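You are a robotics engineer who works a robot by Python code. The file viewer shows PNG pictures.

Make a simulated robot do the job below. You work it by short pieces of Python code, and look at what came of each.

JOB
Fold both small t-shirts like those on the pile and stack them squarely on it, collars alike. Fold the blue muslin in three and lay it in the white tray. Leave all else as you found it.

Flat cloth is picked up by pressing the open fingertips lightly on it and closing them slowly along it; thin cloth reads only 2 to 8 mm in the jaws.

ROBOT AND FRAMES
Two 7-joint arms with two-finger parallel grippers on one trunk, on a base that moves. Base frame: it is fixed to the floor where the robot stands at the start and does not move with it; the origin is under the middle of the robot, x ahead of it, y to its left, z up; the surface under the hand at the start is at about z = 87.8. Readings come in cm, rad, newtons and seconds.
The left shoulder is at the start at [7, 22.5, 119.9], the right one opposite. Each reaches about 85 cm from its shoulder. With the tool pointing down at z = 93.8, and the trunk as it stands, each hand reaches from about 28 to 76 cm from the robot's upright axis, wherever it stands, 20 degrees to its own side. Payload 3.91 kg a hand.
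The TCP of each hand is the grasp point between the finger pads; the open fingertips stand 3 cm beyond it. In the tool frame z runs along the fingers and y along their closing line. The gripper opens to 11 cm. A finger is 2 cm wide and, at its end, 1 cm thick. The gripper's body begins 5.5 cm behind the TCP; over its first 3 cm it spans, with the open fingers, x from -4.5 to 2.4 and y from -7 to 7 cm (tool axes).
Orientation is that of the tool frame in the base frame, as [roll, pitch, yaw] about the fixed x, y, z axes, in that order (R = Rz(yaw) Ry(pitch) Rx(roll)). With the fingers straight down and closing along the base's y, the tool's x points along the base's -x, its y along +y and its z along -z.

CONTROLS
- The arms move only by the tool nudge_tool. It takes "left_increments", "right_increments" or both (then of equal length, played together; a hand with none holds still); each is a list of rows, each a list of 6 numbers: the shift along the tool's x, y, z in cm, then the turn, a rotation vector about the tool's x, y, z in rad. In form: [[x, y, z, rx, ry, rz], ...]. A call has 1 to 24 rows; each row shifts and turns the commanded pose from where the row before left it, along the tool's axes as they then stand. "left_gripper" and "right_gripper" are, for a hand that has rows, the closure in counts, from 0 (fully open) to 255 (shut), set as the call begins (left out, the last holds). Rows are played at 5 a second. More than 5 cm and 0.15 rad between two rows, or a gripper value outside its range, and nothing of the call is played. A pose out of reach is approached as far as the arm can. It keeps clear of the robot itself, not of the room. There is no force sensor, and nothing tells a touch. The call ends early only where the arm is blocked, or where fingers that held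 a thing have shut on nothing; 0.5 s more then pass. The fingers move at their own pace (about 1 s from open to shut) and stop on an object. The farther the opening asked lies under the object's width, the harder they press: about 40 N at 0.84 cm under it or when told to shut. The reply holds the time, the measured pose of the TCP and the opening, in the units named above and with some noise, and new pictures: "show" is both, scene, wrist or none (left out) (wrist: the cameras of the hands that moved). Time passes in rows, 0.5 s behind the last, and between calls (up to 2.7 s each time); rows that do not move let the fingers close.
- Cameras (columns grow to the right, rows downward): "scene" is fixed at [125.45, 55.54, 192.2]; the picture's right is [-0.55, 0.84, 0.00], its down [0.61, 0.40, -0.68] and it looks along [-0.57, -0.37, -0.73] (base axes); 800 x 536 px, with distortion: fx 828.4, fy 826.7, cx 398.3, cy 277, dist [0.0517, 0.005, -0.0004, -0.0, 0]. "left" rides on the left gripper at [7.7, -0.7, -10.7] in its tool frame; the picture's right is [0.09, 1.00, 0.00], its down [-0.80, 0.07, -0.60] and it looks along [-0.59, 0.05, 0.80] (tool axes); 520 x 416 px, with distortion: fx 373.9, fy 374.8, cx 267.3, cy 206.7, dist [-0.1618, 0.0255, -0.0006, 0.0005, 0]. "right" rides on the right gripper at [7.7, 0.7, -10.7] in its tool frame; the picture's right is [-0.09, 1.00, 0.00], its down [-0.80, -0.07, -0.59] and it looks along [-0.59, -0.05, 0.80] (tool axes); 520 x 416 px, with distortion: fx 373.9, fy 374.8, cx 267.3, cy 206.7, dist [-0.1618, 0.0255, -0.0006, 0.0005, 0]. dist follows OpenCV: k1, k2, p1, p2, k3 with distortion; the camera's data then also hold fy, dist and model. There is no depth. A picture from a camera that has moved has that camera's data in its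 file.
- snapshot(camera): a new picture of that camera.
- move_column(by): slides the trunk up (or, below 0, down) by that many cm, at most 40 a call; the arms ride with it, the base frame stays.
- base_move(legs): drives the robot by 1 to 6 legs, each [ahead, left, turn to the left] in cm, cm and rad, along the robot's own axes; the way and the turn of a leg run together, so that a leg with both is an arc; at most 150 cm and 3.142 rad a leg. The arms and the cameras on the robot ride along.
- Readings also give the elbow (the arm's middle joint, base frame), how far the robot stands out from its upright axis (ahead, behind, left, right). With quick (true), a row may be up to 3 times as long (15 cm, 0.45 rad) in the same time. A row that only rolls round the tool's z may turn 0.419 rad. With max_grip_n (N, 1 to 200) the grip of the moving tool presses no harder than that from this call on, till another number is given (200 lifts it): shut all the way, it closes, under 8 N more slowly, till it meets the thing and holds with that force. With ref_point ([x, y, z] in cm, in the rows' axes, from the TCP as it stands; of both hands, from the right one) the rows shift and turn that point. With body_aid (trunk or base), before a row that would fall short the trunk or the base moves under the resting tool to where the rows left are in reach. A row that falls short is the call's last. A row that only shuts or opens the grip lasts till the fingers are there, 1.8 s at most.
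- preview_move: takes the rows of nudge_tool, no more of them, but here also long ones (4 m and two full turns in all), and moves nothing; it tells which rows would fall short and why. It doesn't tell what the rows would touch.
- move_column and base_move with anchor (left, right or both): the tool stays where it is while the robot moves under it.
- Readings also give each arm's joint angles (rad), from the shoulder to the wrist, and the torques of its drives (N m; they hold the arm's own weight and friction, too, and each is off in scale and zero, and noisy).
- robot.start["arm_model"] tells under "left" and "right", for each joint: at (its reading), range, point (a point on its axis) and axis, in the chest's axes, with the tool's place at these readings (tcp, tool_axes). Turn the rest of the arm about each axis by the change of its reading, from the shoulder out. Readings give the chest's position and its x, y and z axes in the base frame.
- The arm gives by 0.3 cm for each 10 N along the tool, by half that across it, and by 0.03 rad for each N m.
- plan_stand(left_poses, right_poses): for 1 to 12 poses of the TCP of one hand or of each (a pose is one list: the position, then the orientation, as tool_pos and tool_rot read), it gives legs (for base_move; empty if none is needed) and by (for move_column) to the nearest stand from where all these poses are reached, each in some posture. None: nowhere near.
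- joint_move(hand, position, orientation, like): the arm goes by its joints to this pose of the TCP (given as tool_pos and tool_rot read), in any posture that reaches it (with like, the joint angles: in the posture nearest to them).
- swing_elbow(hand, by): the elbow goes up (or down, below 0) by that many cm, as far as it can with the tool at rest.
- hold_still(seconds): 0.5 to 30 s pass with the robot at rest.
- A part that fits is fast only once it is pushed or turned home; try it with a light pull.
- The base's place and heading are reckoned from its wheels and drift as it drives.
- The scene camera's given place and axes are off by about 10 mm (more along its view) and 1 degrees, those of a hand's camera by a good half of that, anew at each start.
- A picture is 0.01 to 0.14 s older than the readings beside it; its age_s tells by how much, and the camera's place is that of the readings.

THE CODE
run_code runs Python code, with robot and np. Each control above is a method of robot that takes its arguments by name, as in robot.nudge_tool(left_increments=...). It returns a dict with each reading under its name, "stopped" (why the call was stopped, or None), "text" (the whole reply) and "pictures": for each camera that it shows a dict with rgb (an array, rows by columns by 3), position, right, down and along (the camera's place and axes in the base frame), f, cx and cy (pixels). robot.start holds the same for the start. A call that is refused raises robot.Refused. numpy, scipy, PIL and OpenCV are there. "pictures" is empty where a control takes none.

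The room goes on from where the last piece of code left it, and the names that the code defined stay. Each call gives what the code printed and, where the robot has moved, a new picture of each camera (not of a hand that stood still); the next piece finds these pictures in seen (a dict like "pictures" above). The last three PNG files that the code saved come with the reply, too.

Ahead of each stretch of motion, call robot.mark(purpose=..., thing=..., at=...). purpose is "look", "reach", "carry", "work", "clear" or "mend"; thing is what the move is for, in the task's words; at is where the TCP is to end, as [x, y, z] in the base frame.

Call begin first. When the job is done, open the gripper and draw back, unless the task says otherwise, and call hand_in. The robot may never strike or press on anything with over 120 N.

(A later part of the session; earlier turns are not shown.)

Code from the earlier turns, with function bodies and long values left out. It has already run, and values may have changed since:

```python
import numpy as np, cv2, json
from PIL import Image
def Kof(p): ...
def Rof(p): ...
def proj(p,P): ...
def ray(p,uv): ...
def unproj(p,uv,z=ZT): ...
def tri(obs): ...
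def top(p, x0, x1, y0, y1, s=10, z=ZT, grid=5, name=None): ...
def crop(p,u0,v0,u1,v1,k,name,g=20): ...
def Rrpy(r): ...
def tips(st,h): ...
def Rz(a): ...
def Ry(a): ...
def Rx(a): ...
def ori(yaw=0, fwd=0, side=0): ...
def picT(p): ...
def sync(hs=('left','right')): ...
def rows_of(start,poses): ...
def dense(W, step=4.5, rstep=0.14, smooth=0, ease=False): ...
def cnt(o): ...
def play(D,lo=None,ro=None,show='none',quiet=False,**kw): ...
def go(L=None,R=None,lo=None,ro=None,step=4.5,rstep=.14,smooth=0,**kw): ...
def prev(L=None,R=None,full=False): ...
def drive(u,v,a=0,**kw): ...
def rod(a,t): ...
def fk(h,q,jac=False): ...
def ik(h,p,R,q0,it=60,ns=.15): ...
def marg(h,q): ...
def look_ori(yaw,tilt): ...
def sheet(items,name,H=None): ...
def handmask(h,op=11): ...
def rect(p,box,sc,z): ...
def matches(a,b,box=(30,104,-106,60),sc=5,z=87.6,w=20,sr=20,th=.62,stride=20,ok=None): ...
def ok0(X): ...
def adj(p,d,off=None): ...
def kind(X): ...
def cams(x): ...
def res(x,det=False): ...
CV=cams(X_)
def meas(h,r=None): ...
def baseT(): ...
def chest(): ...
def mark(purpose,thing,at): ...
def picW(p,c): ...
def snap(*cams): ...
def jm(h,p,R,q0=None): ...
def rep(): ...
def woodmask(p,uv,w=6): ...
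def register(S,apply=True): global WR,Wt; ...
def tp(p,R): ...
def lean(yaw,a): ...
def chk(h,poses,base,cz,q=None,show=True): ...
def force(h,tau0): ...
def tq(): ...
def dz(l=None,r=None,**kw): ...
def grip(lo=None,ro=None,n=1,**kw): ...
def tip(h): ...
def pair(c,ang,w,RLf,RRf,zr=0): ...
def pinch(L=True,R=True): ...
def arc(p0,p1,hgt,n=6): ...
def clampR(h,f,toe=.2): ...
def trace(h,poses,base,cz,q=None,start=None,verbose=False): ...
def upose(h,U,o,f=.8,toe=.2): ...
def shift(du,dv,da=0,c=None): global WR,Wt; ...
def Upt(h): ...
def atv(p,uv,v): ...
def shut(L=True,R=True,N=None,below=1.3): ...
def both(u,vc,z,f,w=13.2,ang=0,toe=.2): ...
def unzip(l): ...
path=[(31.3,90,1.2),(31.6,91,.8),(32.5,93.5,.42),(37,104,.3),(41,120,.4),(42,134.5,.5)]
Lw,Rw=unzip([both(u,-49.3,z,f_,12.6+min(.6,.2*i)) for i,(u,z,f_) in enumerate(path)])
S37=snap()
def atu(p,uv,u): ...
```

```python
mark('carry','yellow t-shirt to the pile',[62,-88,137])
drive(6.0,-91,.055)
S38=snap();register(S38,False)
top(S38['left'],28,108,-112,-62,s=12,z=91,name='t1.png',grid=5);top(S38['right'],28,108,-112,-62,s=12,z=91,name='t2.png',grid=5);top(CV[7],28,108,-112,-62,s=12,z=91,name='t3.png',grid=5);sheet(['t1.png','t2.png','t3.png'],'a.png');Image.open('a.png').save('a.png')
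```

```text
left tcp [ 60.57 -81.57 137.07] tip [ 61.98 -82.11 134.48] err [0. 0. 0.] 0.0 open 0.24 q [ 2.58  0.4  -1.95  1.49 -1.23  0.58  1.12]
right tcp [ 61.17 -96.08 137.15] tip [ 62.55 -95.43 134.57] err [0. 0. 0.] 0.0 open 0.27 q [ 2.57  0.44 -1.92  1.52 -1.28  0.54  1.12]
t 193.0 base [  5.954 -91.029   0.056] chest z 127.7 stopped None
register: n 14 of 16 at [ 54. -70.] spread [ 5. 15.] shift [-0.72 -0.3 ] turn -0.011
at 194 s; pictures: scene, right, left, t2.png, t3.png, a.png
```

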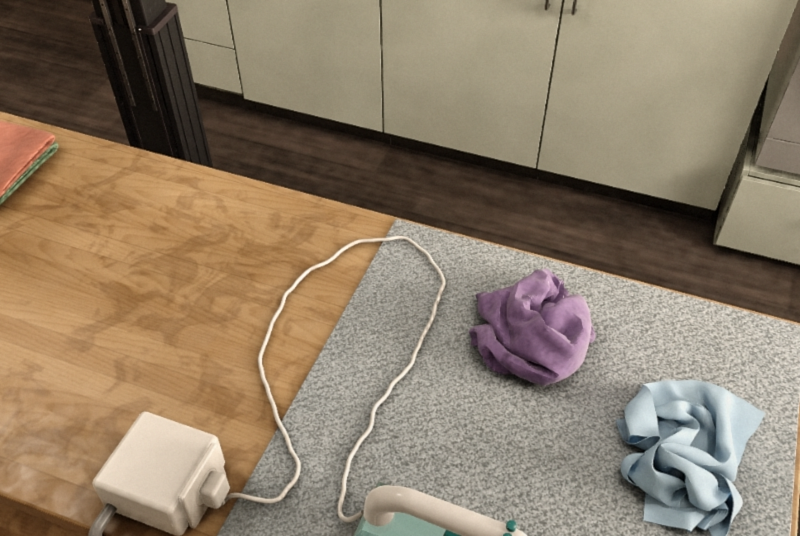

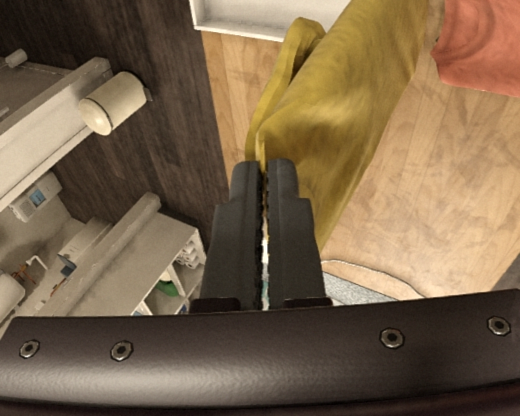

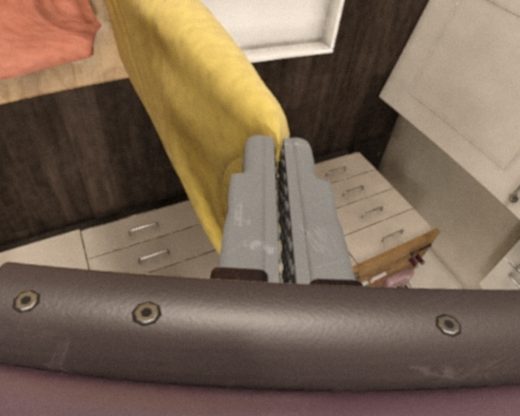

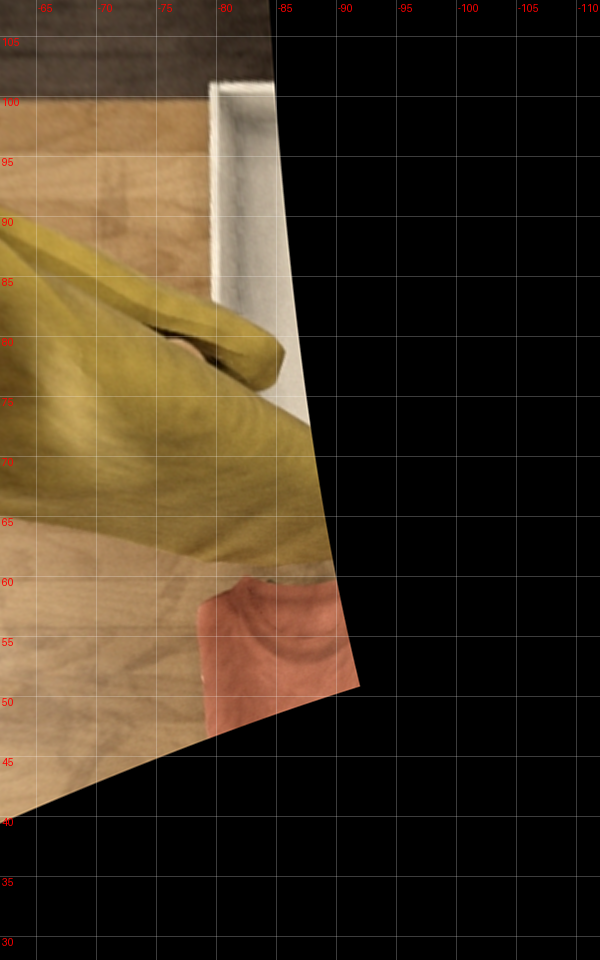

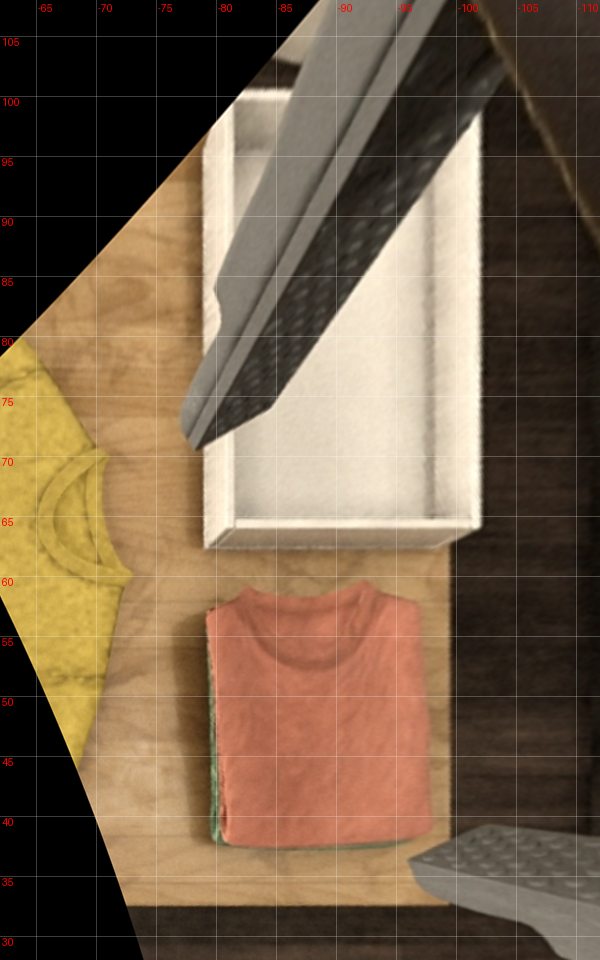

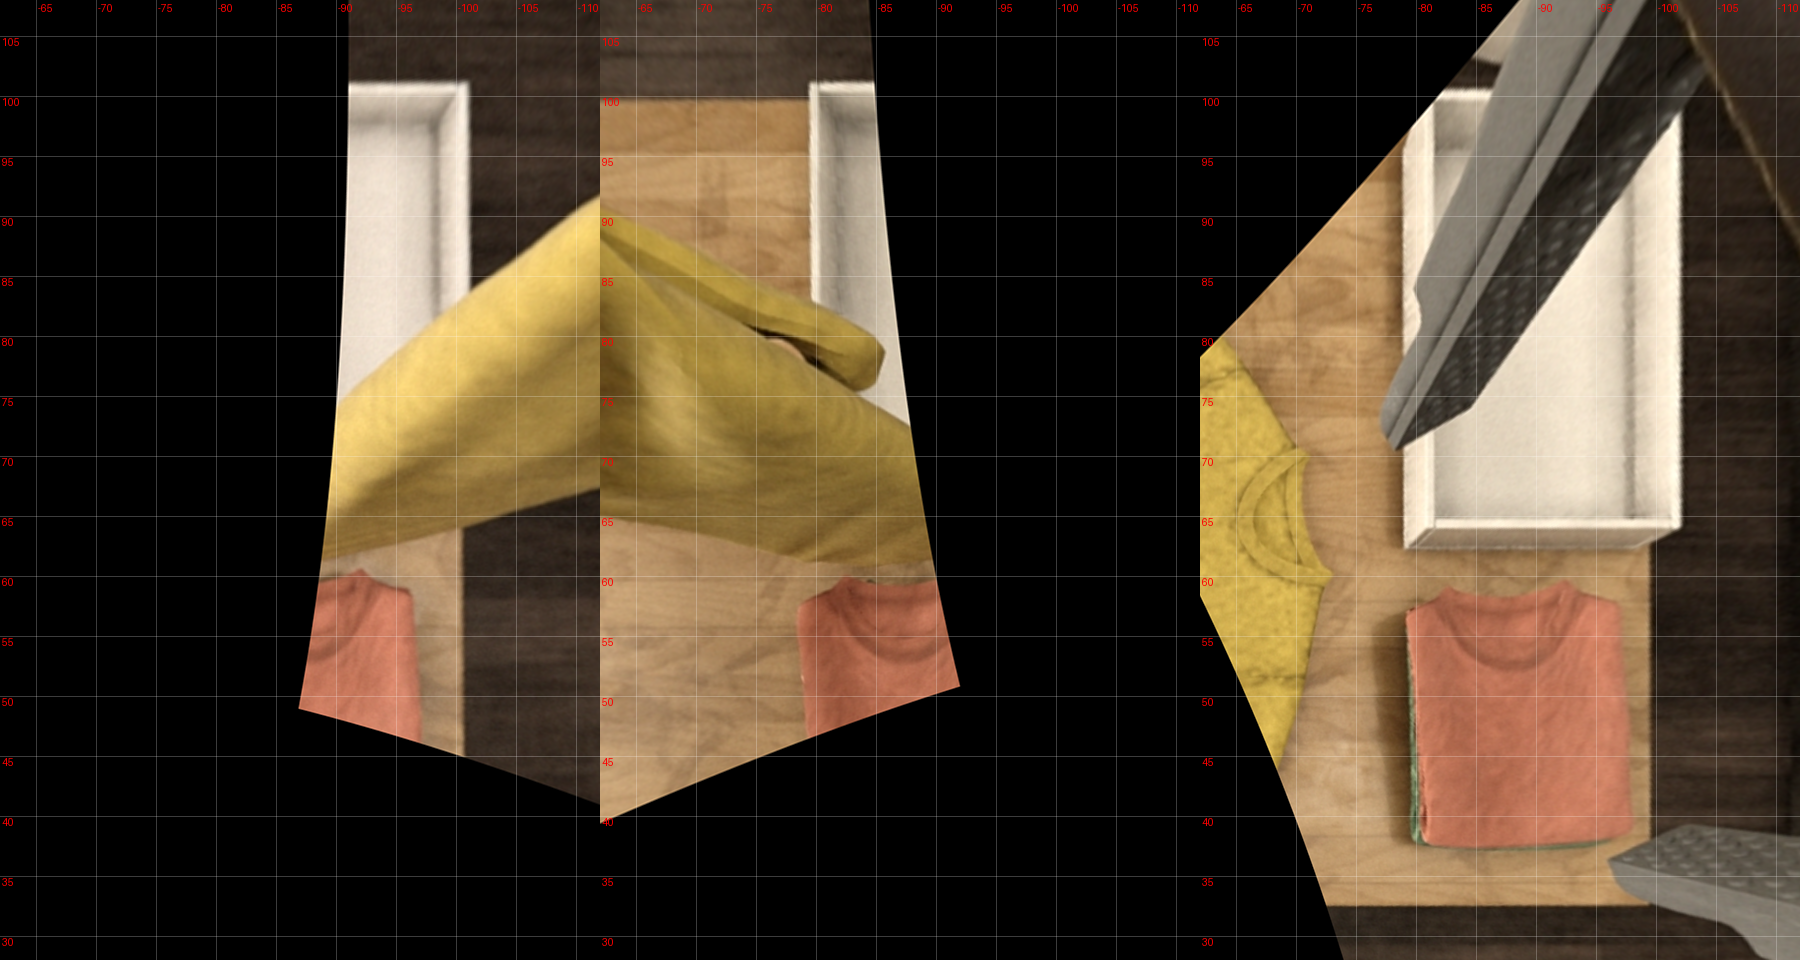

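```python
shift(-.85,-.55,-.005,c=np.array([55,-88.]))
PA=.055
def onp(u,z,f,w=13.2,dv=0,toe=.2): return both(u,-88.1+(u-58)*PA+dv,z,f,w,PA,toe)
Lw,Rw=unzip([onp(59.9,133.6,.5),onp(59.3,132.2,.5),onp(55.5,129.7,.45),onp(48.3,122.8,.3),onp(38.2,113.2,.1)])
if 'every row' in prev(Lw,Rw)['text']:
    mark('work','yellow t-shirt: lay lower half on the pile',[38.2,-89,116])
    go(Lw,Rw,step=[1.2,1,1.3,2,2])
    S39=snap()
    top(S39['left'],28,72,-106,-72,s=22,z=91.5,name='t1.png',grid=2);top(S39['right'],28,72,-106,-72,s=22,z=91.5,name='t2.png',grid=2);sheet(['t1.png','t2.png'],'a.png');crop(S39['scene'],0,0,160,240,5,'b.png')
```

```text
every row is in reach
left tcp [ 37.65 -81.9  116.06] tip [ 37.98 -82.48 113.13] err [ 0.14  0.12 -0.07] 0.004 open 0.24 q [ 2.4   0.76 -1.81  2.4  -1.13  0.52  1.75]
right tcp [ 38.45 -96.29 116.04] tip [ 38.71 -95.69 113.11] err [ 0.15  0.1  -0.09] 0.004 open 0.27 q [ 2.35  0.71 -1.76  2.38 -1.15  0.5   1.78]
t 200.9 base [  5.08  -91.331   0.051] chest z 127.67 stopped None
at 201 s; pictures: scene, right, left, t2.png, a.png, b.png
```

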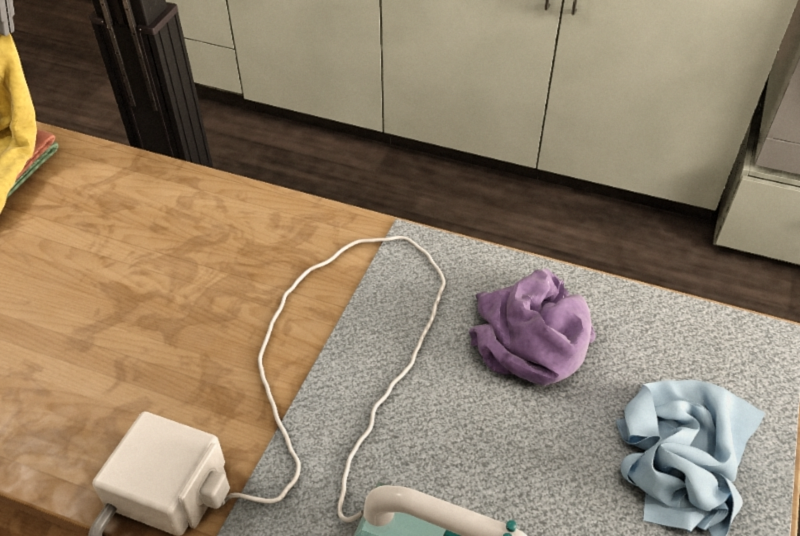

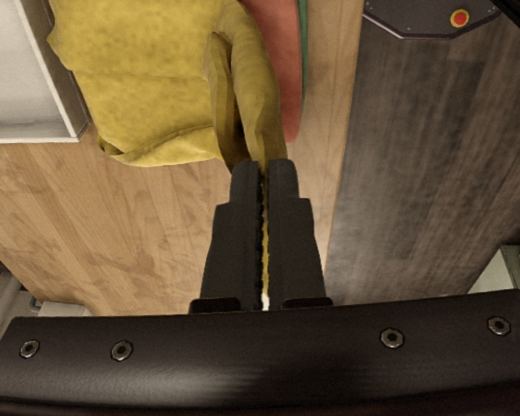

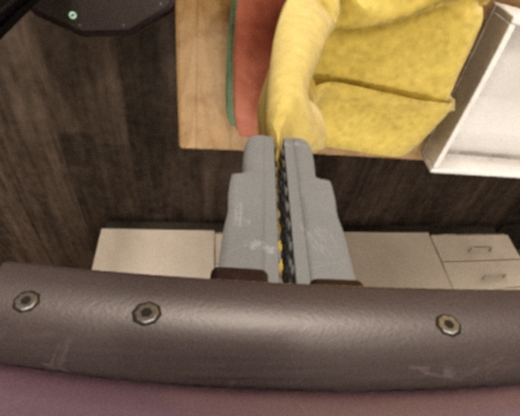

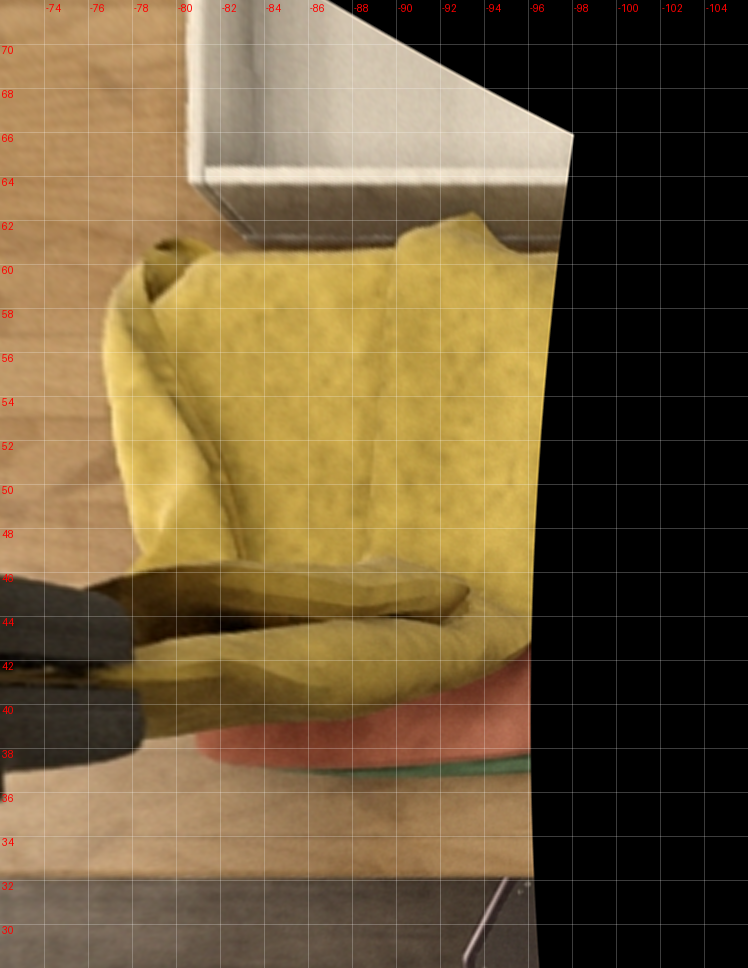

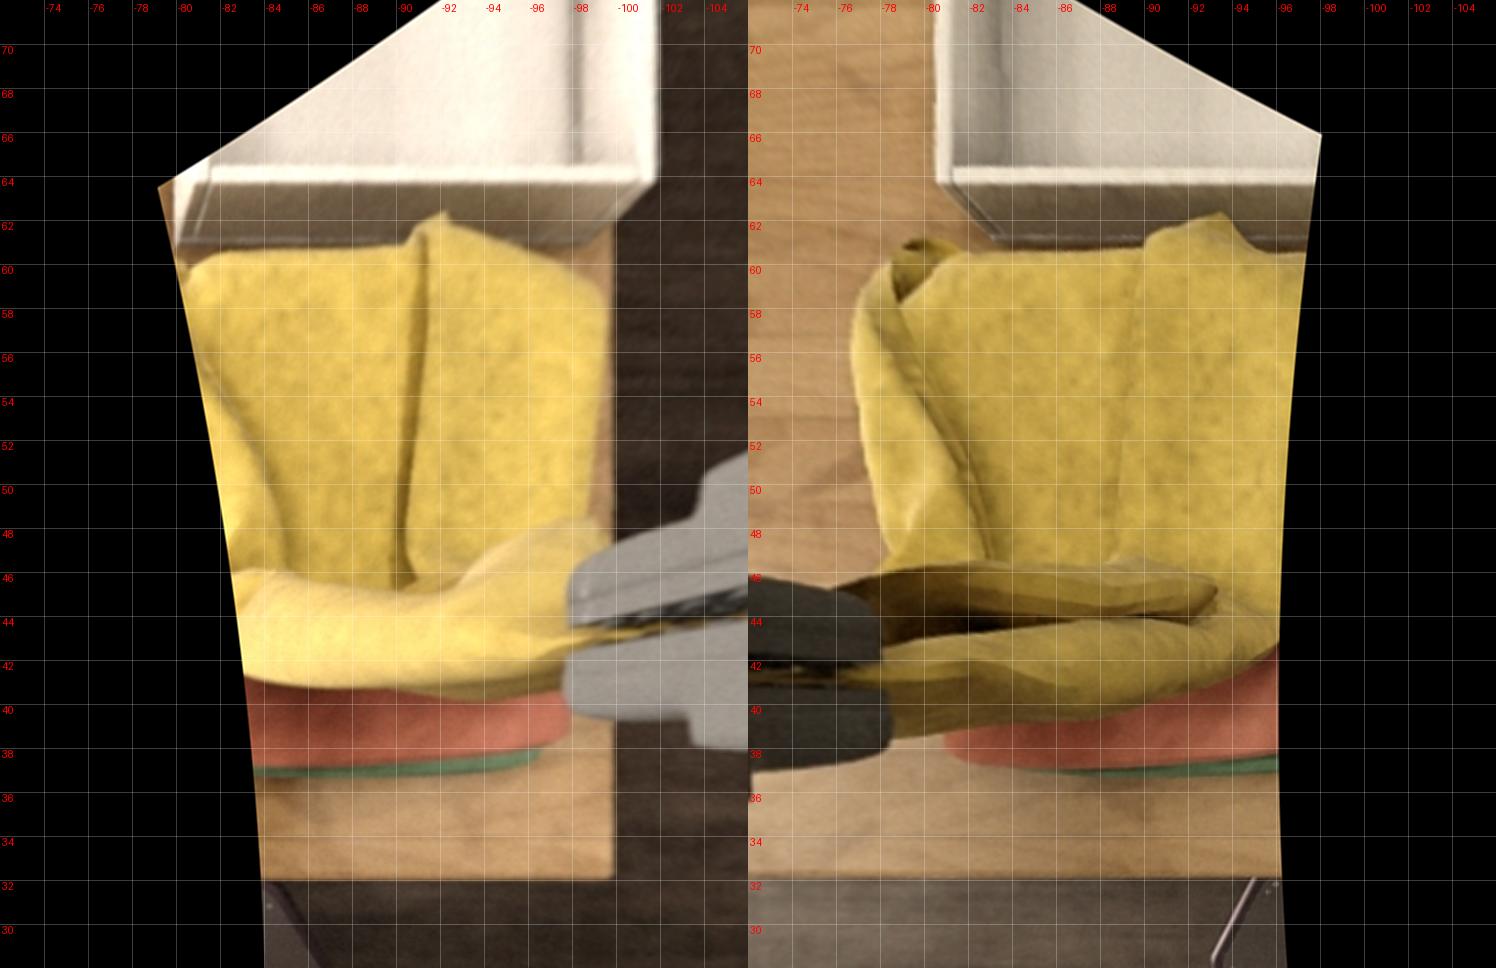

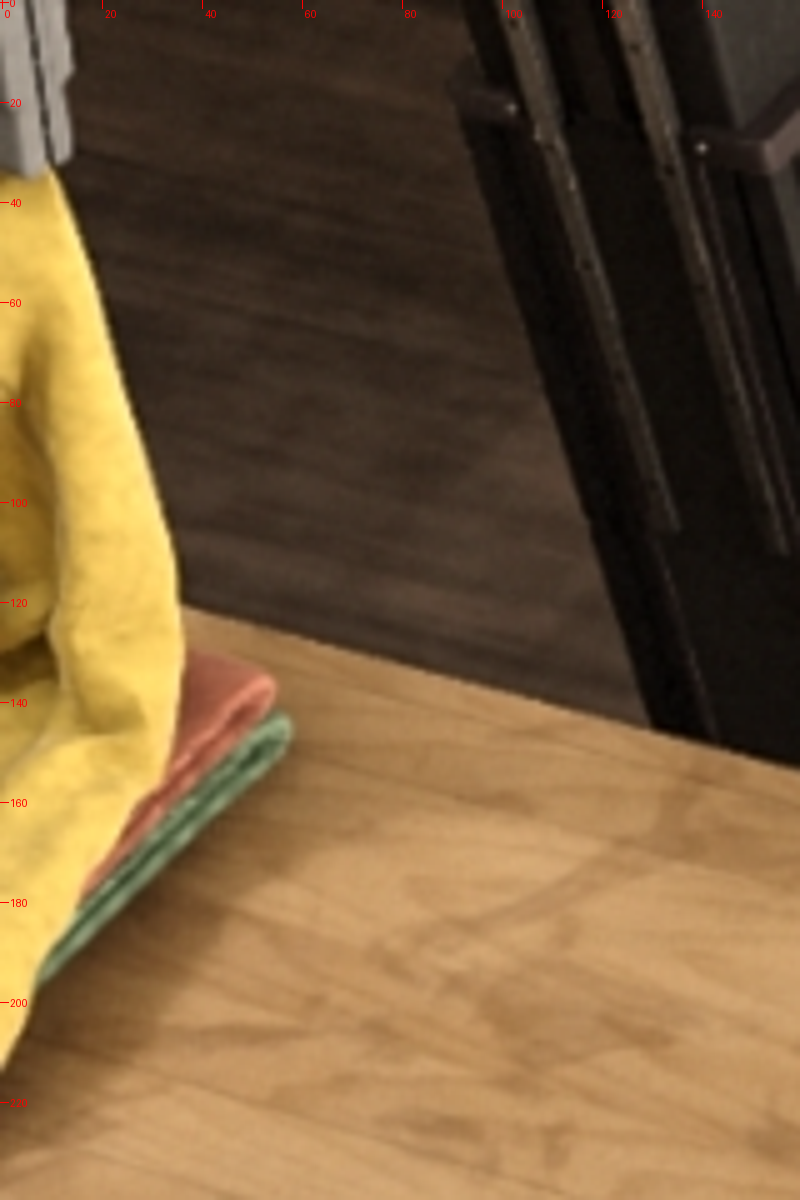

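```python
Lw,Rw=unzip([onp(34,116,-.1)])
if 'every row' in prev(Lw,Rw)['text']:
    mark('work','yellow t-shirt: square on the pile',[34,-89,119])
    go(Lw,Rw,step=1)
    S40=snap()
    top(S40['left'],28,72,-106,-72,s=22,z=91.5,name='t1.png',grid=2);top(S40['right'],28,72,-106,-72,s=22,z=91.5,name='t2.png',grid=2);sheet(['t1.png','t2.png'],'a.png')
```

```text
every row is in reach
left tcp [ 34.03 -82.11 118.91] tip [ 33.78 -82.73 115.98] err [ 0.14  0.11 -0.02] 0.006 open 0.24 q [ 2.4   0.78 -1.73  2.37 -1.16  0.79  1.79]
right tcp [ 34.81 -96.56 118.9 ] tip [ 34.47 -95.97 115.98] err [ 0.12  0.03 -0.03] 0.003 open 0.27 q [ 2.35  0.74 -1.68  2.34 -1.17  0.77  1.82]
t 202.5 base [  5.08  -91.331   0.051] chest z 127.67 stopped None
at 203 s; pictures: scene, right, left, t1.png, t2.png, a.png
```

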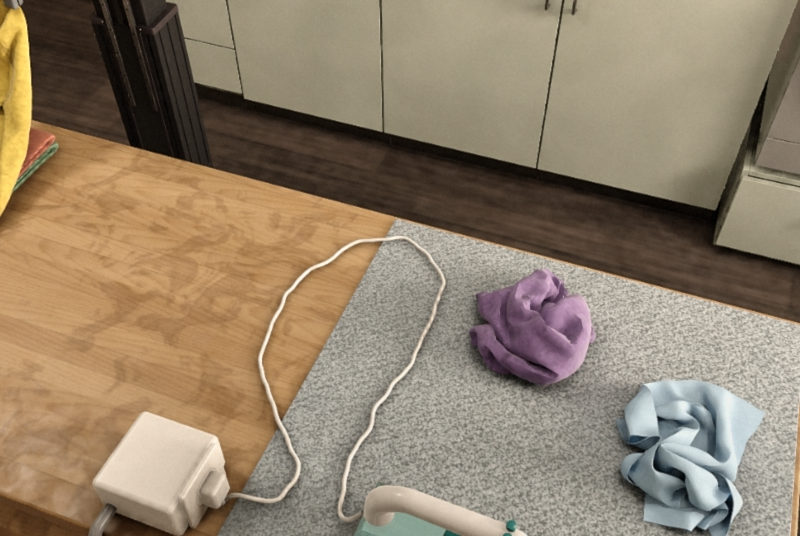

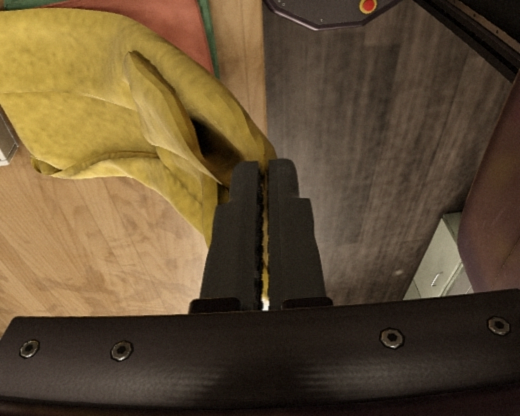

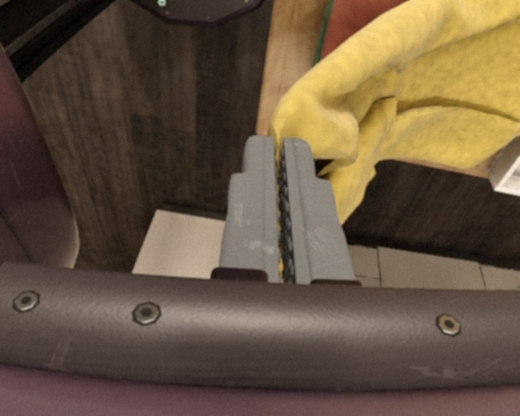

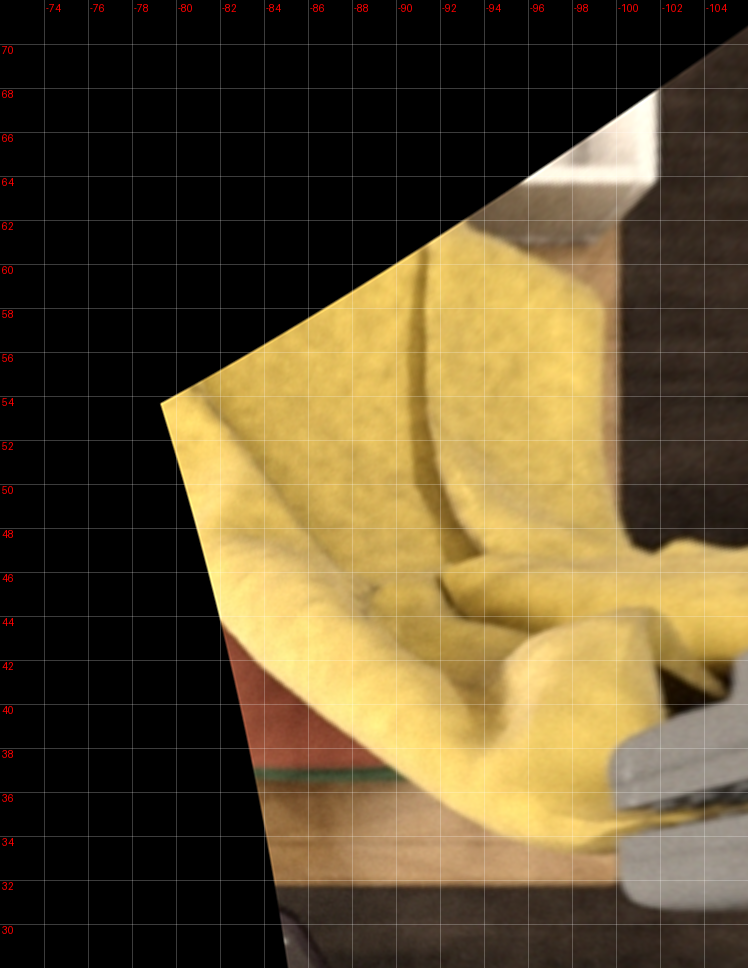

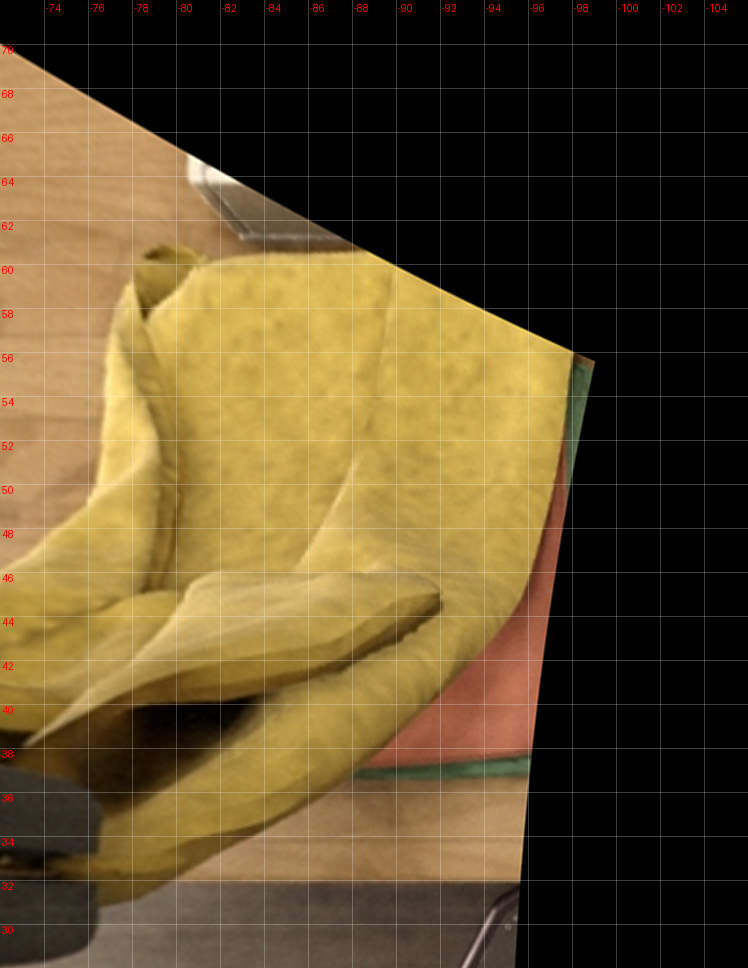

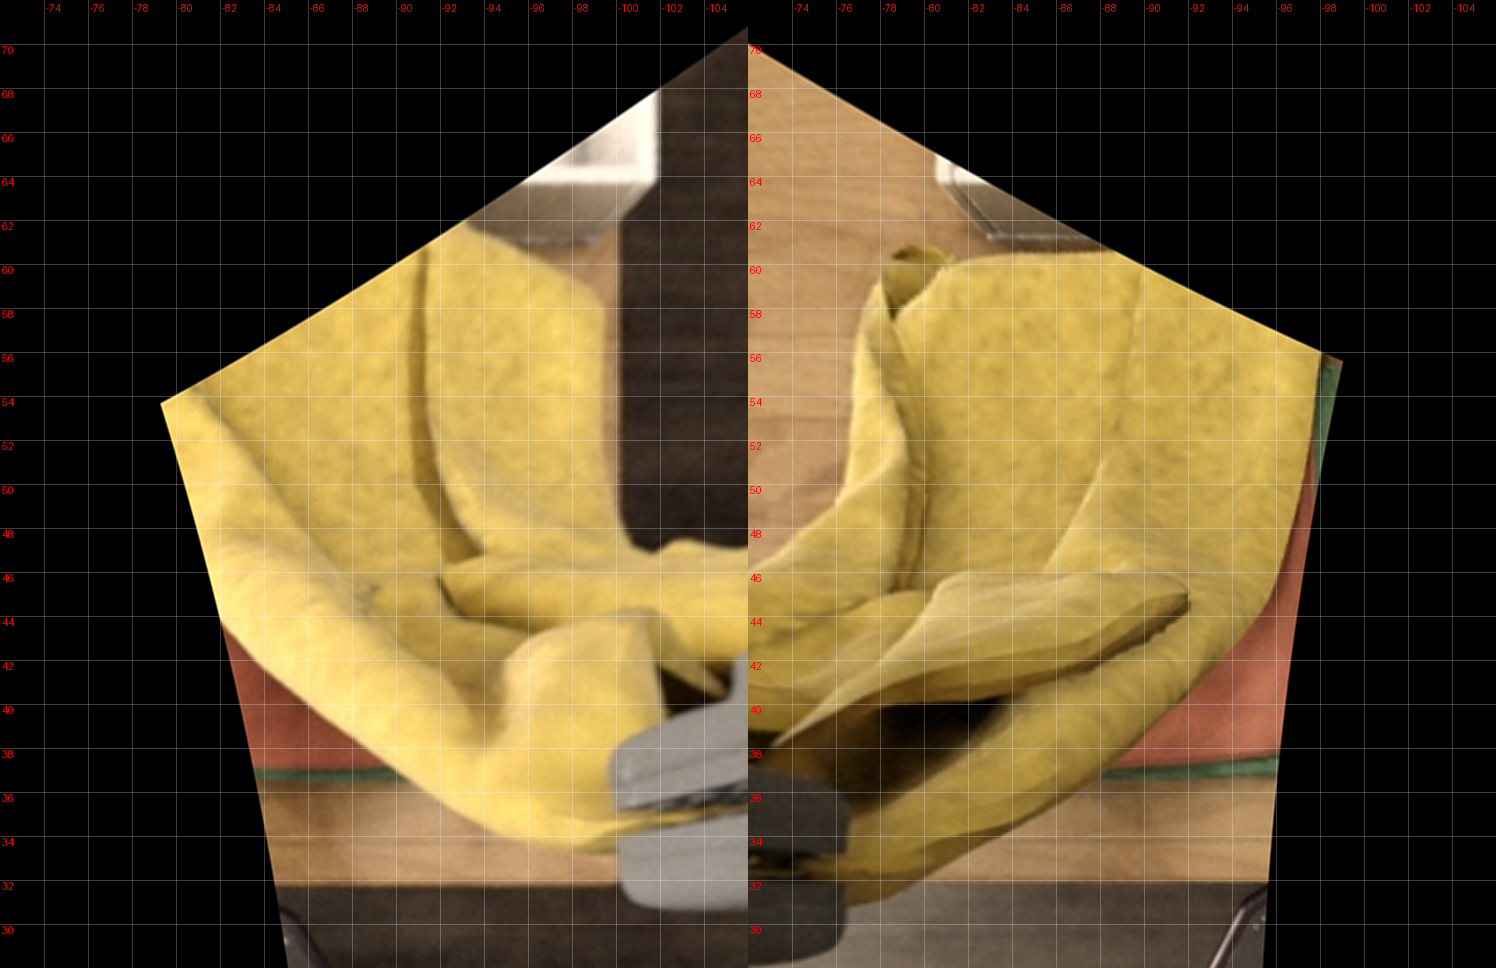

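```python
Lw,Rw=unzip([onp(31.4,116,-.15)])
if 'every row' in prev(Lw,Rw)['text']:
    mark('work','yellow t-shirt: square on the pile',[31.8,-89,119])
    go(Lw,Rw,step=.7)
    S41=snap()
    top(S41['left'],28,72,-106,-72,s=22,z=91.5,name='t1.png',grid=2);top(S41['right'],28,72,-106,-72,s=22,z=91.5,name='t2.png',grid=2);sheet(['t1.png','t2.png'],'a.png')
```

```text
every row is in reach
left tcp [ 31.59 -82.25 118.86] tip [ 31.18 -82.88 115.95] err [ 0.15  0.1  -0.05] 0.002 open 0.24 q [ 2.41  0.8  -1.71  2.42 -1.12  0.84  1.87]
right tcp [ 32.27 -96.65 118.8 ] tip [ 31.79 -96.07 115.89] err [ 0.04  0.08 -0.11] 0.003 open 0.27 q [ 2.35  0.76 -1.66  2.4  -1.13  0.82  1.9 ]
t 204.7 base [  5.08  -91.331   0.051] chest z 127.75 stopped None
at 206 s; pictures: scene, right, left, t1.png, t2.png, a.png
```

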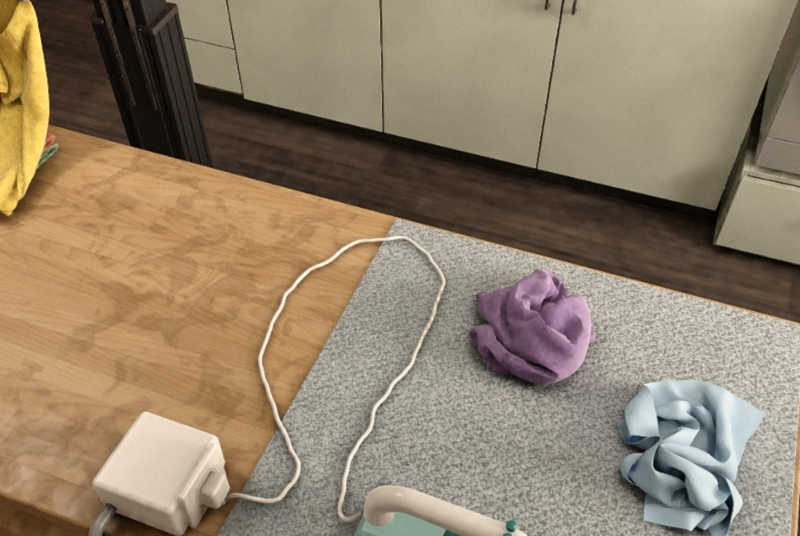

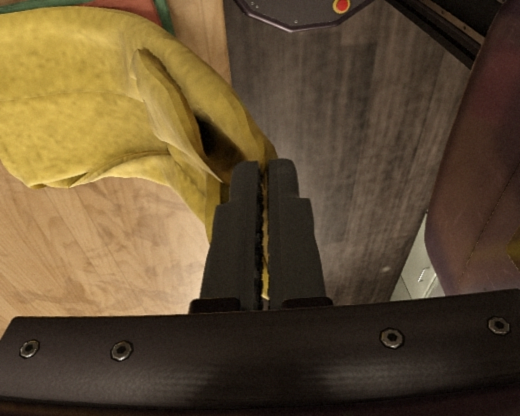

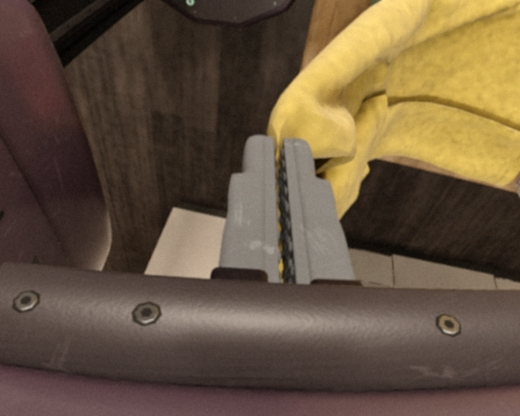

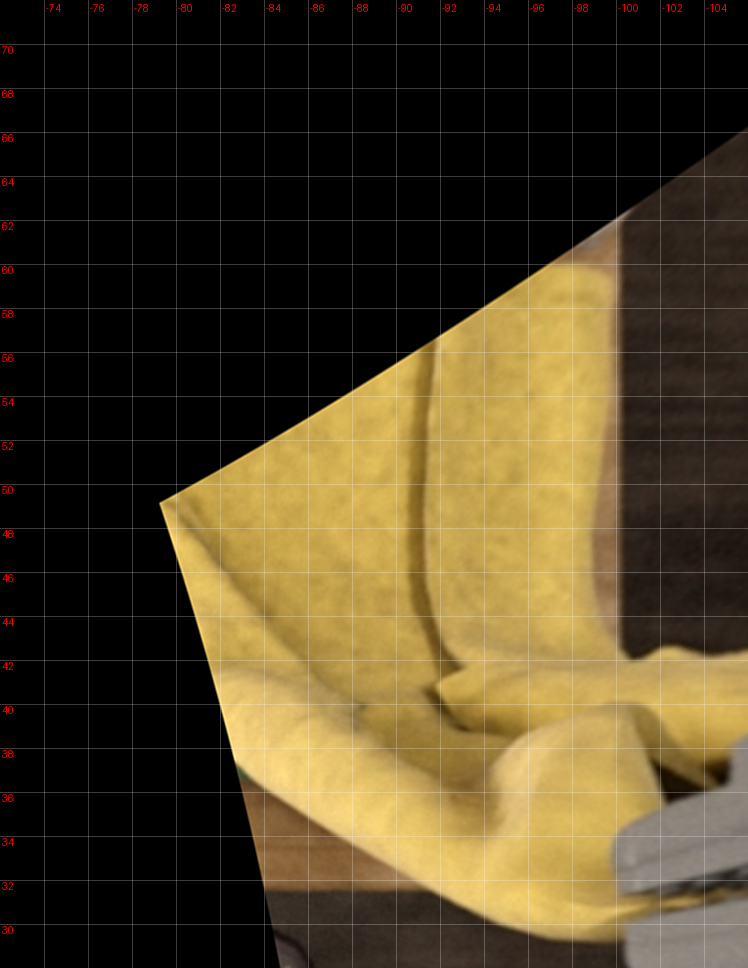

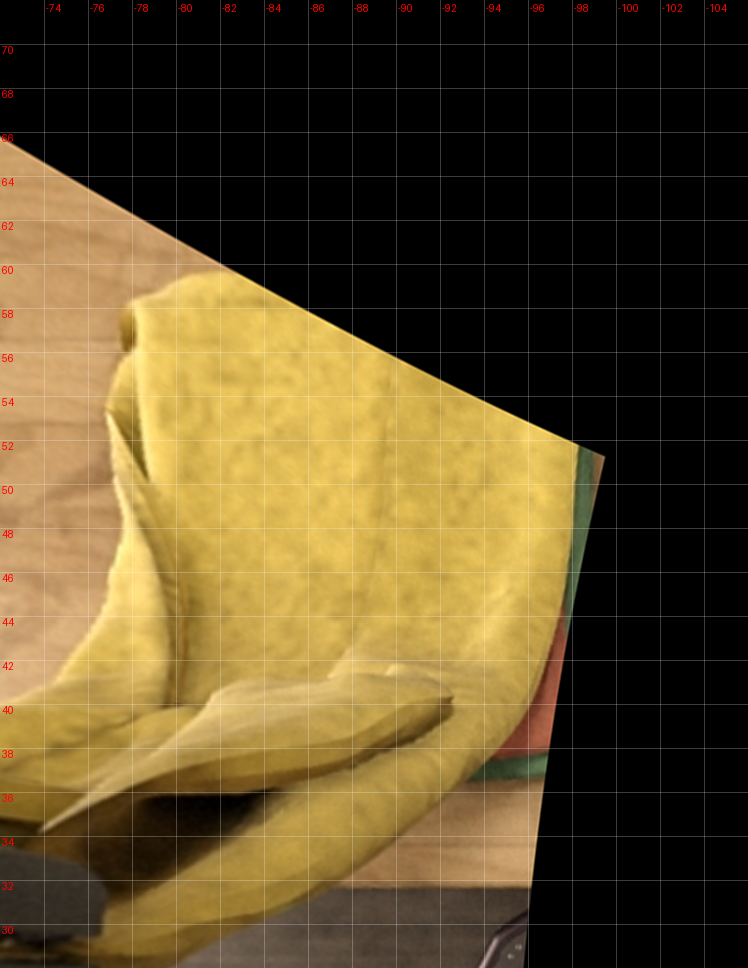

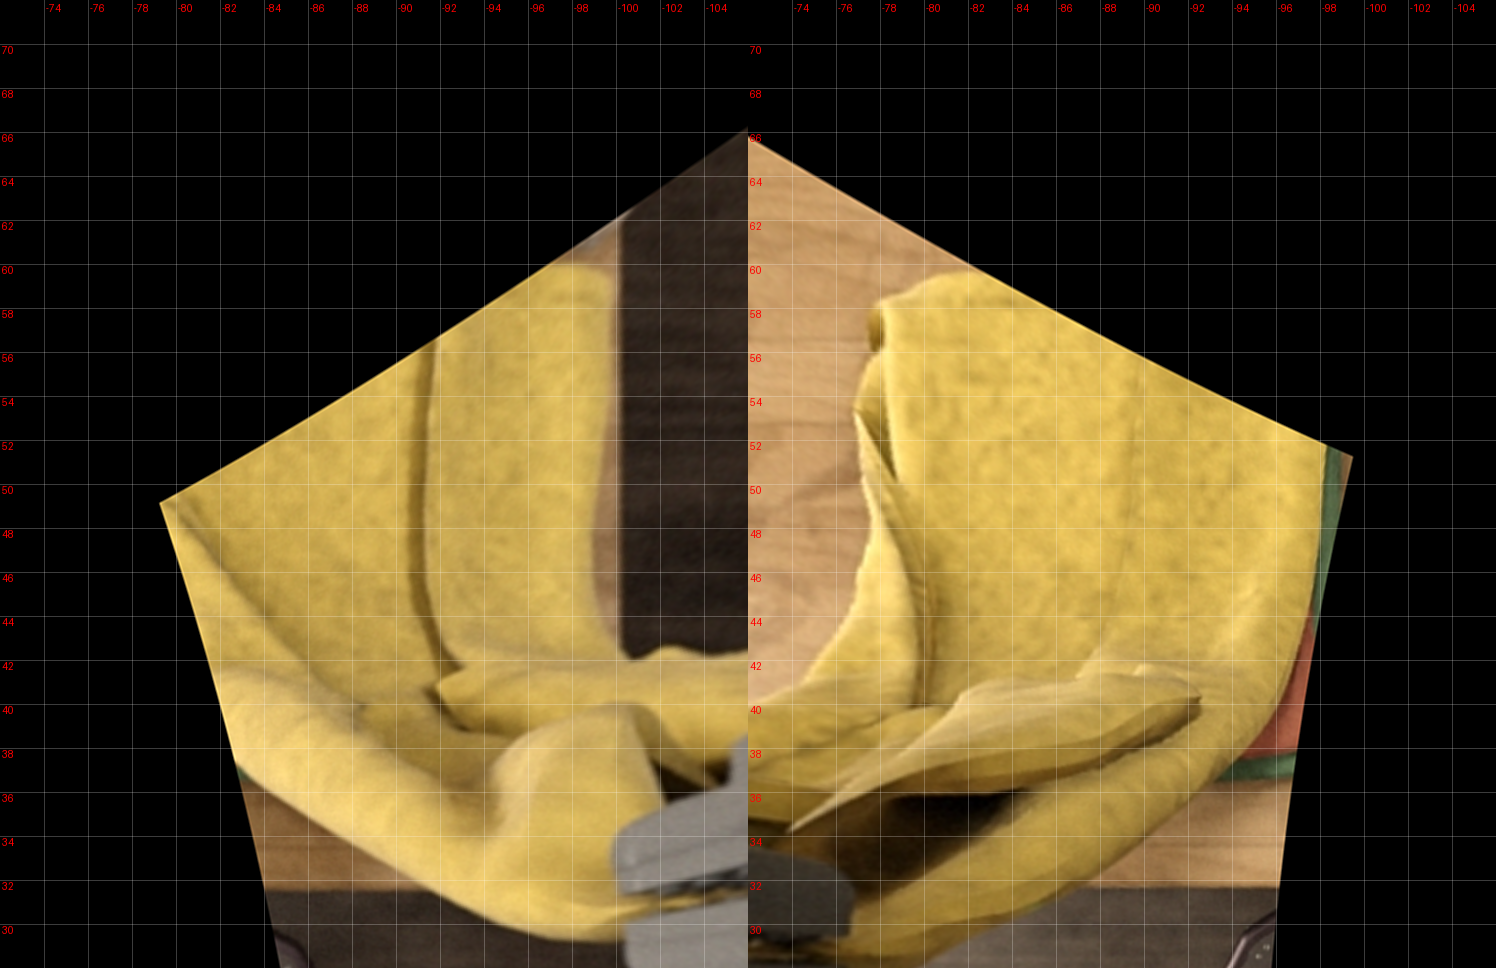

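```python
Lw,Rw=unzip([onp(38,120,.1),onp(50,130,.4),onp(60,137,.55)])
if 'every row' in prev(Lw,Rw)['text']:
    mark('mend','yellow t-shirt: back to the table',[60,-88,139])
    go(Lw,Rw,step=3,smooth=1,quiet=True)
    mark('mend','yellow t-shirt: back to the table',[62,-50,139])
    drive(7.5,-50,0)
    S42=snap();register(S42);crop(S42['scene'],0,0,300,330,4,'a.png')
```

```text
every row is in reach
left tcp [ 61.25 -42.69 139.5 ] tip [ 62.8  -43.27 136.99] err [0. 0. 0.] 0.0 open 0.2 q [ 2.64  0.45 -1.94  1.54 -1.26  0.56  1.13]
right tcp [ 61.35 -57.12 139.43] tip [ 62.89 -56.5  136.93] err [0. 0. 0.] 0.0 open 0.27 q [ 2.65  0.42 -1.96  1.54 -1.22  0.57  1.17]
t 212.0 base [  7.76  -50.781   0.006] chest z 127.7 stopped None
register: n 96 of 98 at [71. 11.] spread [ 7. 15.] shift [-0.14 -0.14] turn -0.0016
at 213 s; pictures: scene, right, left, a.png
```

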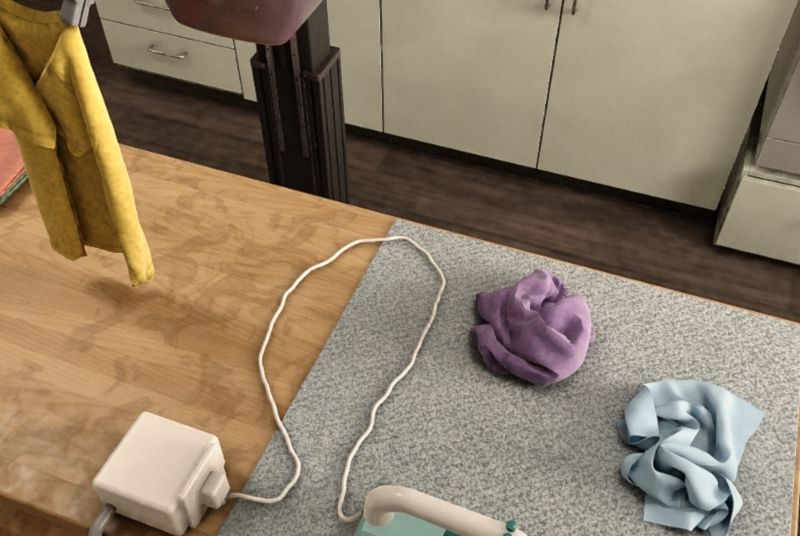

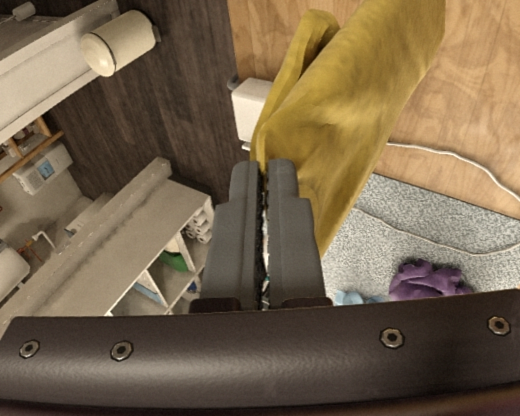

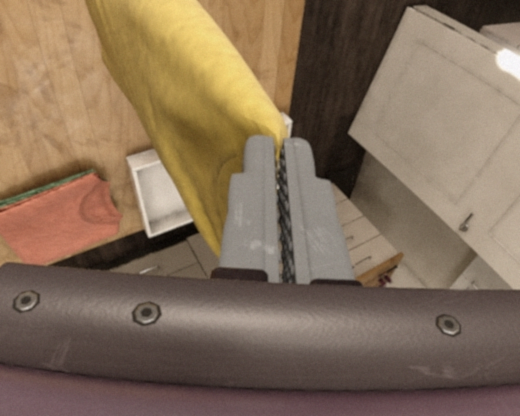

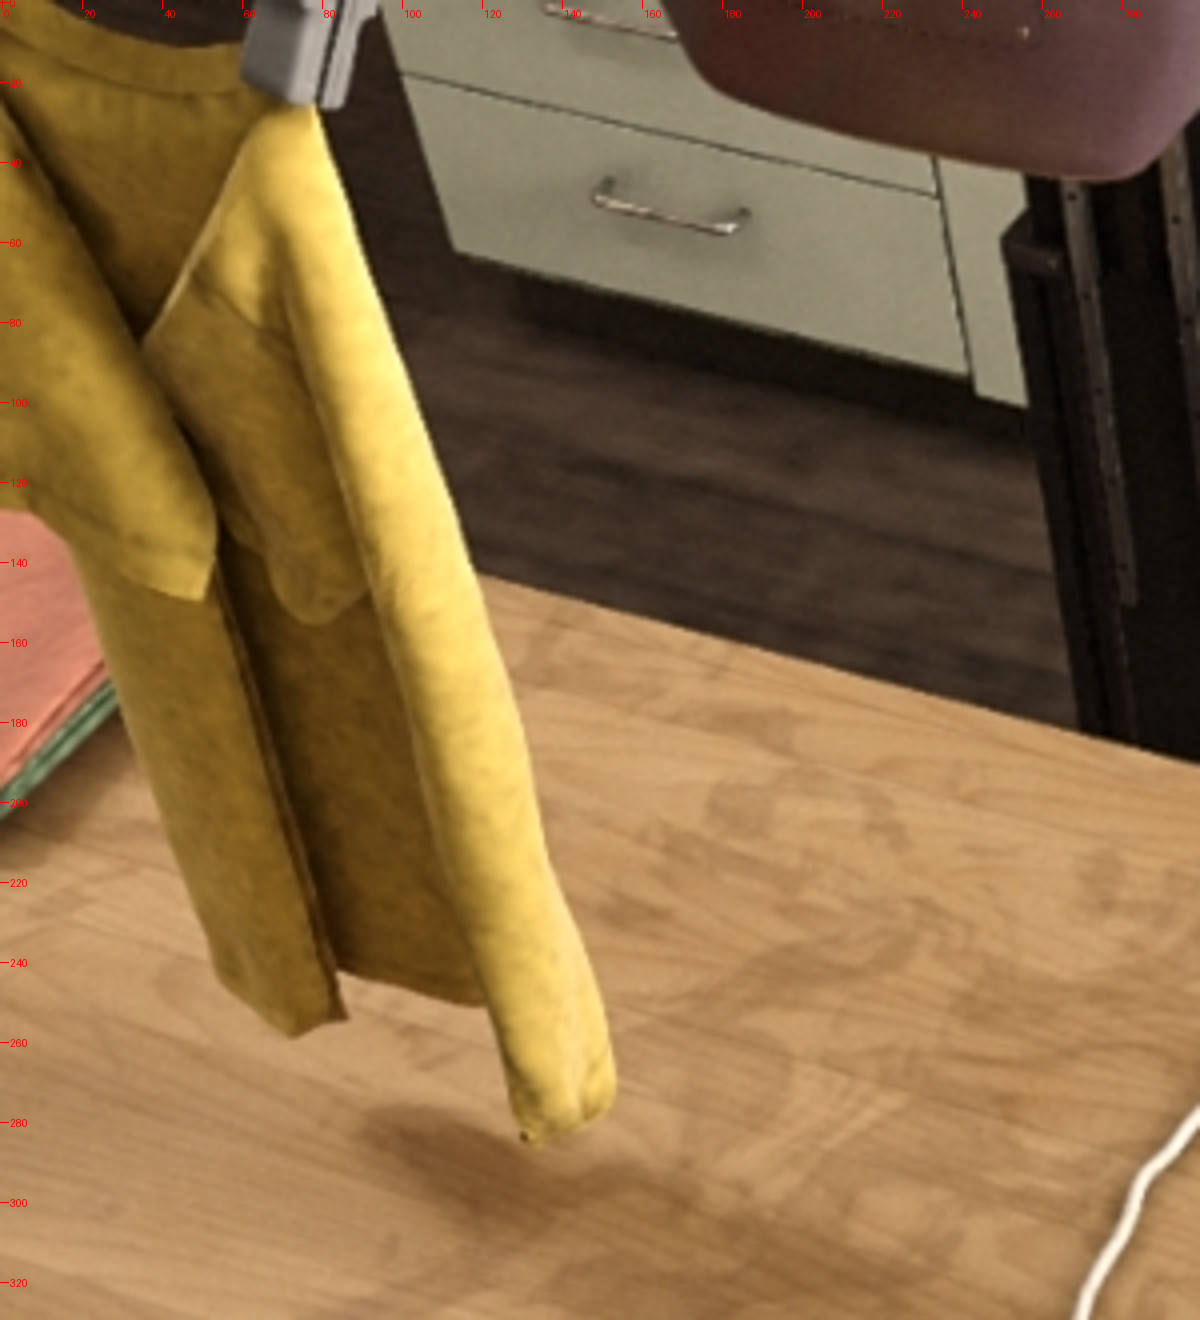

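```python
path=[(79,133,.9),(78,130,.9),(73,126,.8),(60,113,.5),(46,100,.2),(38,93,0),(34,89,-.05)]
Lw,Rw=unzip([both(u,-50,z,f_) for u,z,f_ in path])
if 'every row' in prev(Lw,Rw)['text']:
    mark('mend','yellow t-shirt: lay flat',[34,-50,92])
    go(Lw,Rw,step=[4,1.5,2,3,3,2.5,1.5],rstep=.1,smooth=1)
    S43=snap();top(S43['scene'],25,90,-85,-15,s=14,z=88.5,name='a.png')
```

```text
every row is in reach
left tcp [ 34.12 -42.72  92.  ] tip [ 33.99 -43.32  89.06] err [-0.02  0.08  0.06] 0.006 open 0.24 q [ 1.73  0.61 -2.18  2.36 -0.89 -0.23  1.6 ]
right tcp [ 34.2  -57.04  91.96] tip [ 34.05 -56.44  89.02] err [0.06 0.15 0.02] 0.002 open 0.27 q [ 1.79  0.5  -2.22  2.34 -0.82 -0.2   1.68]
t 222.2 base [  7.518 -50.783   0.004] chest z 127.79 stopped None
at 222 s; pictures: scene, right, left, a.png
```

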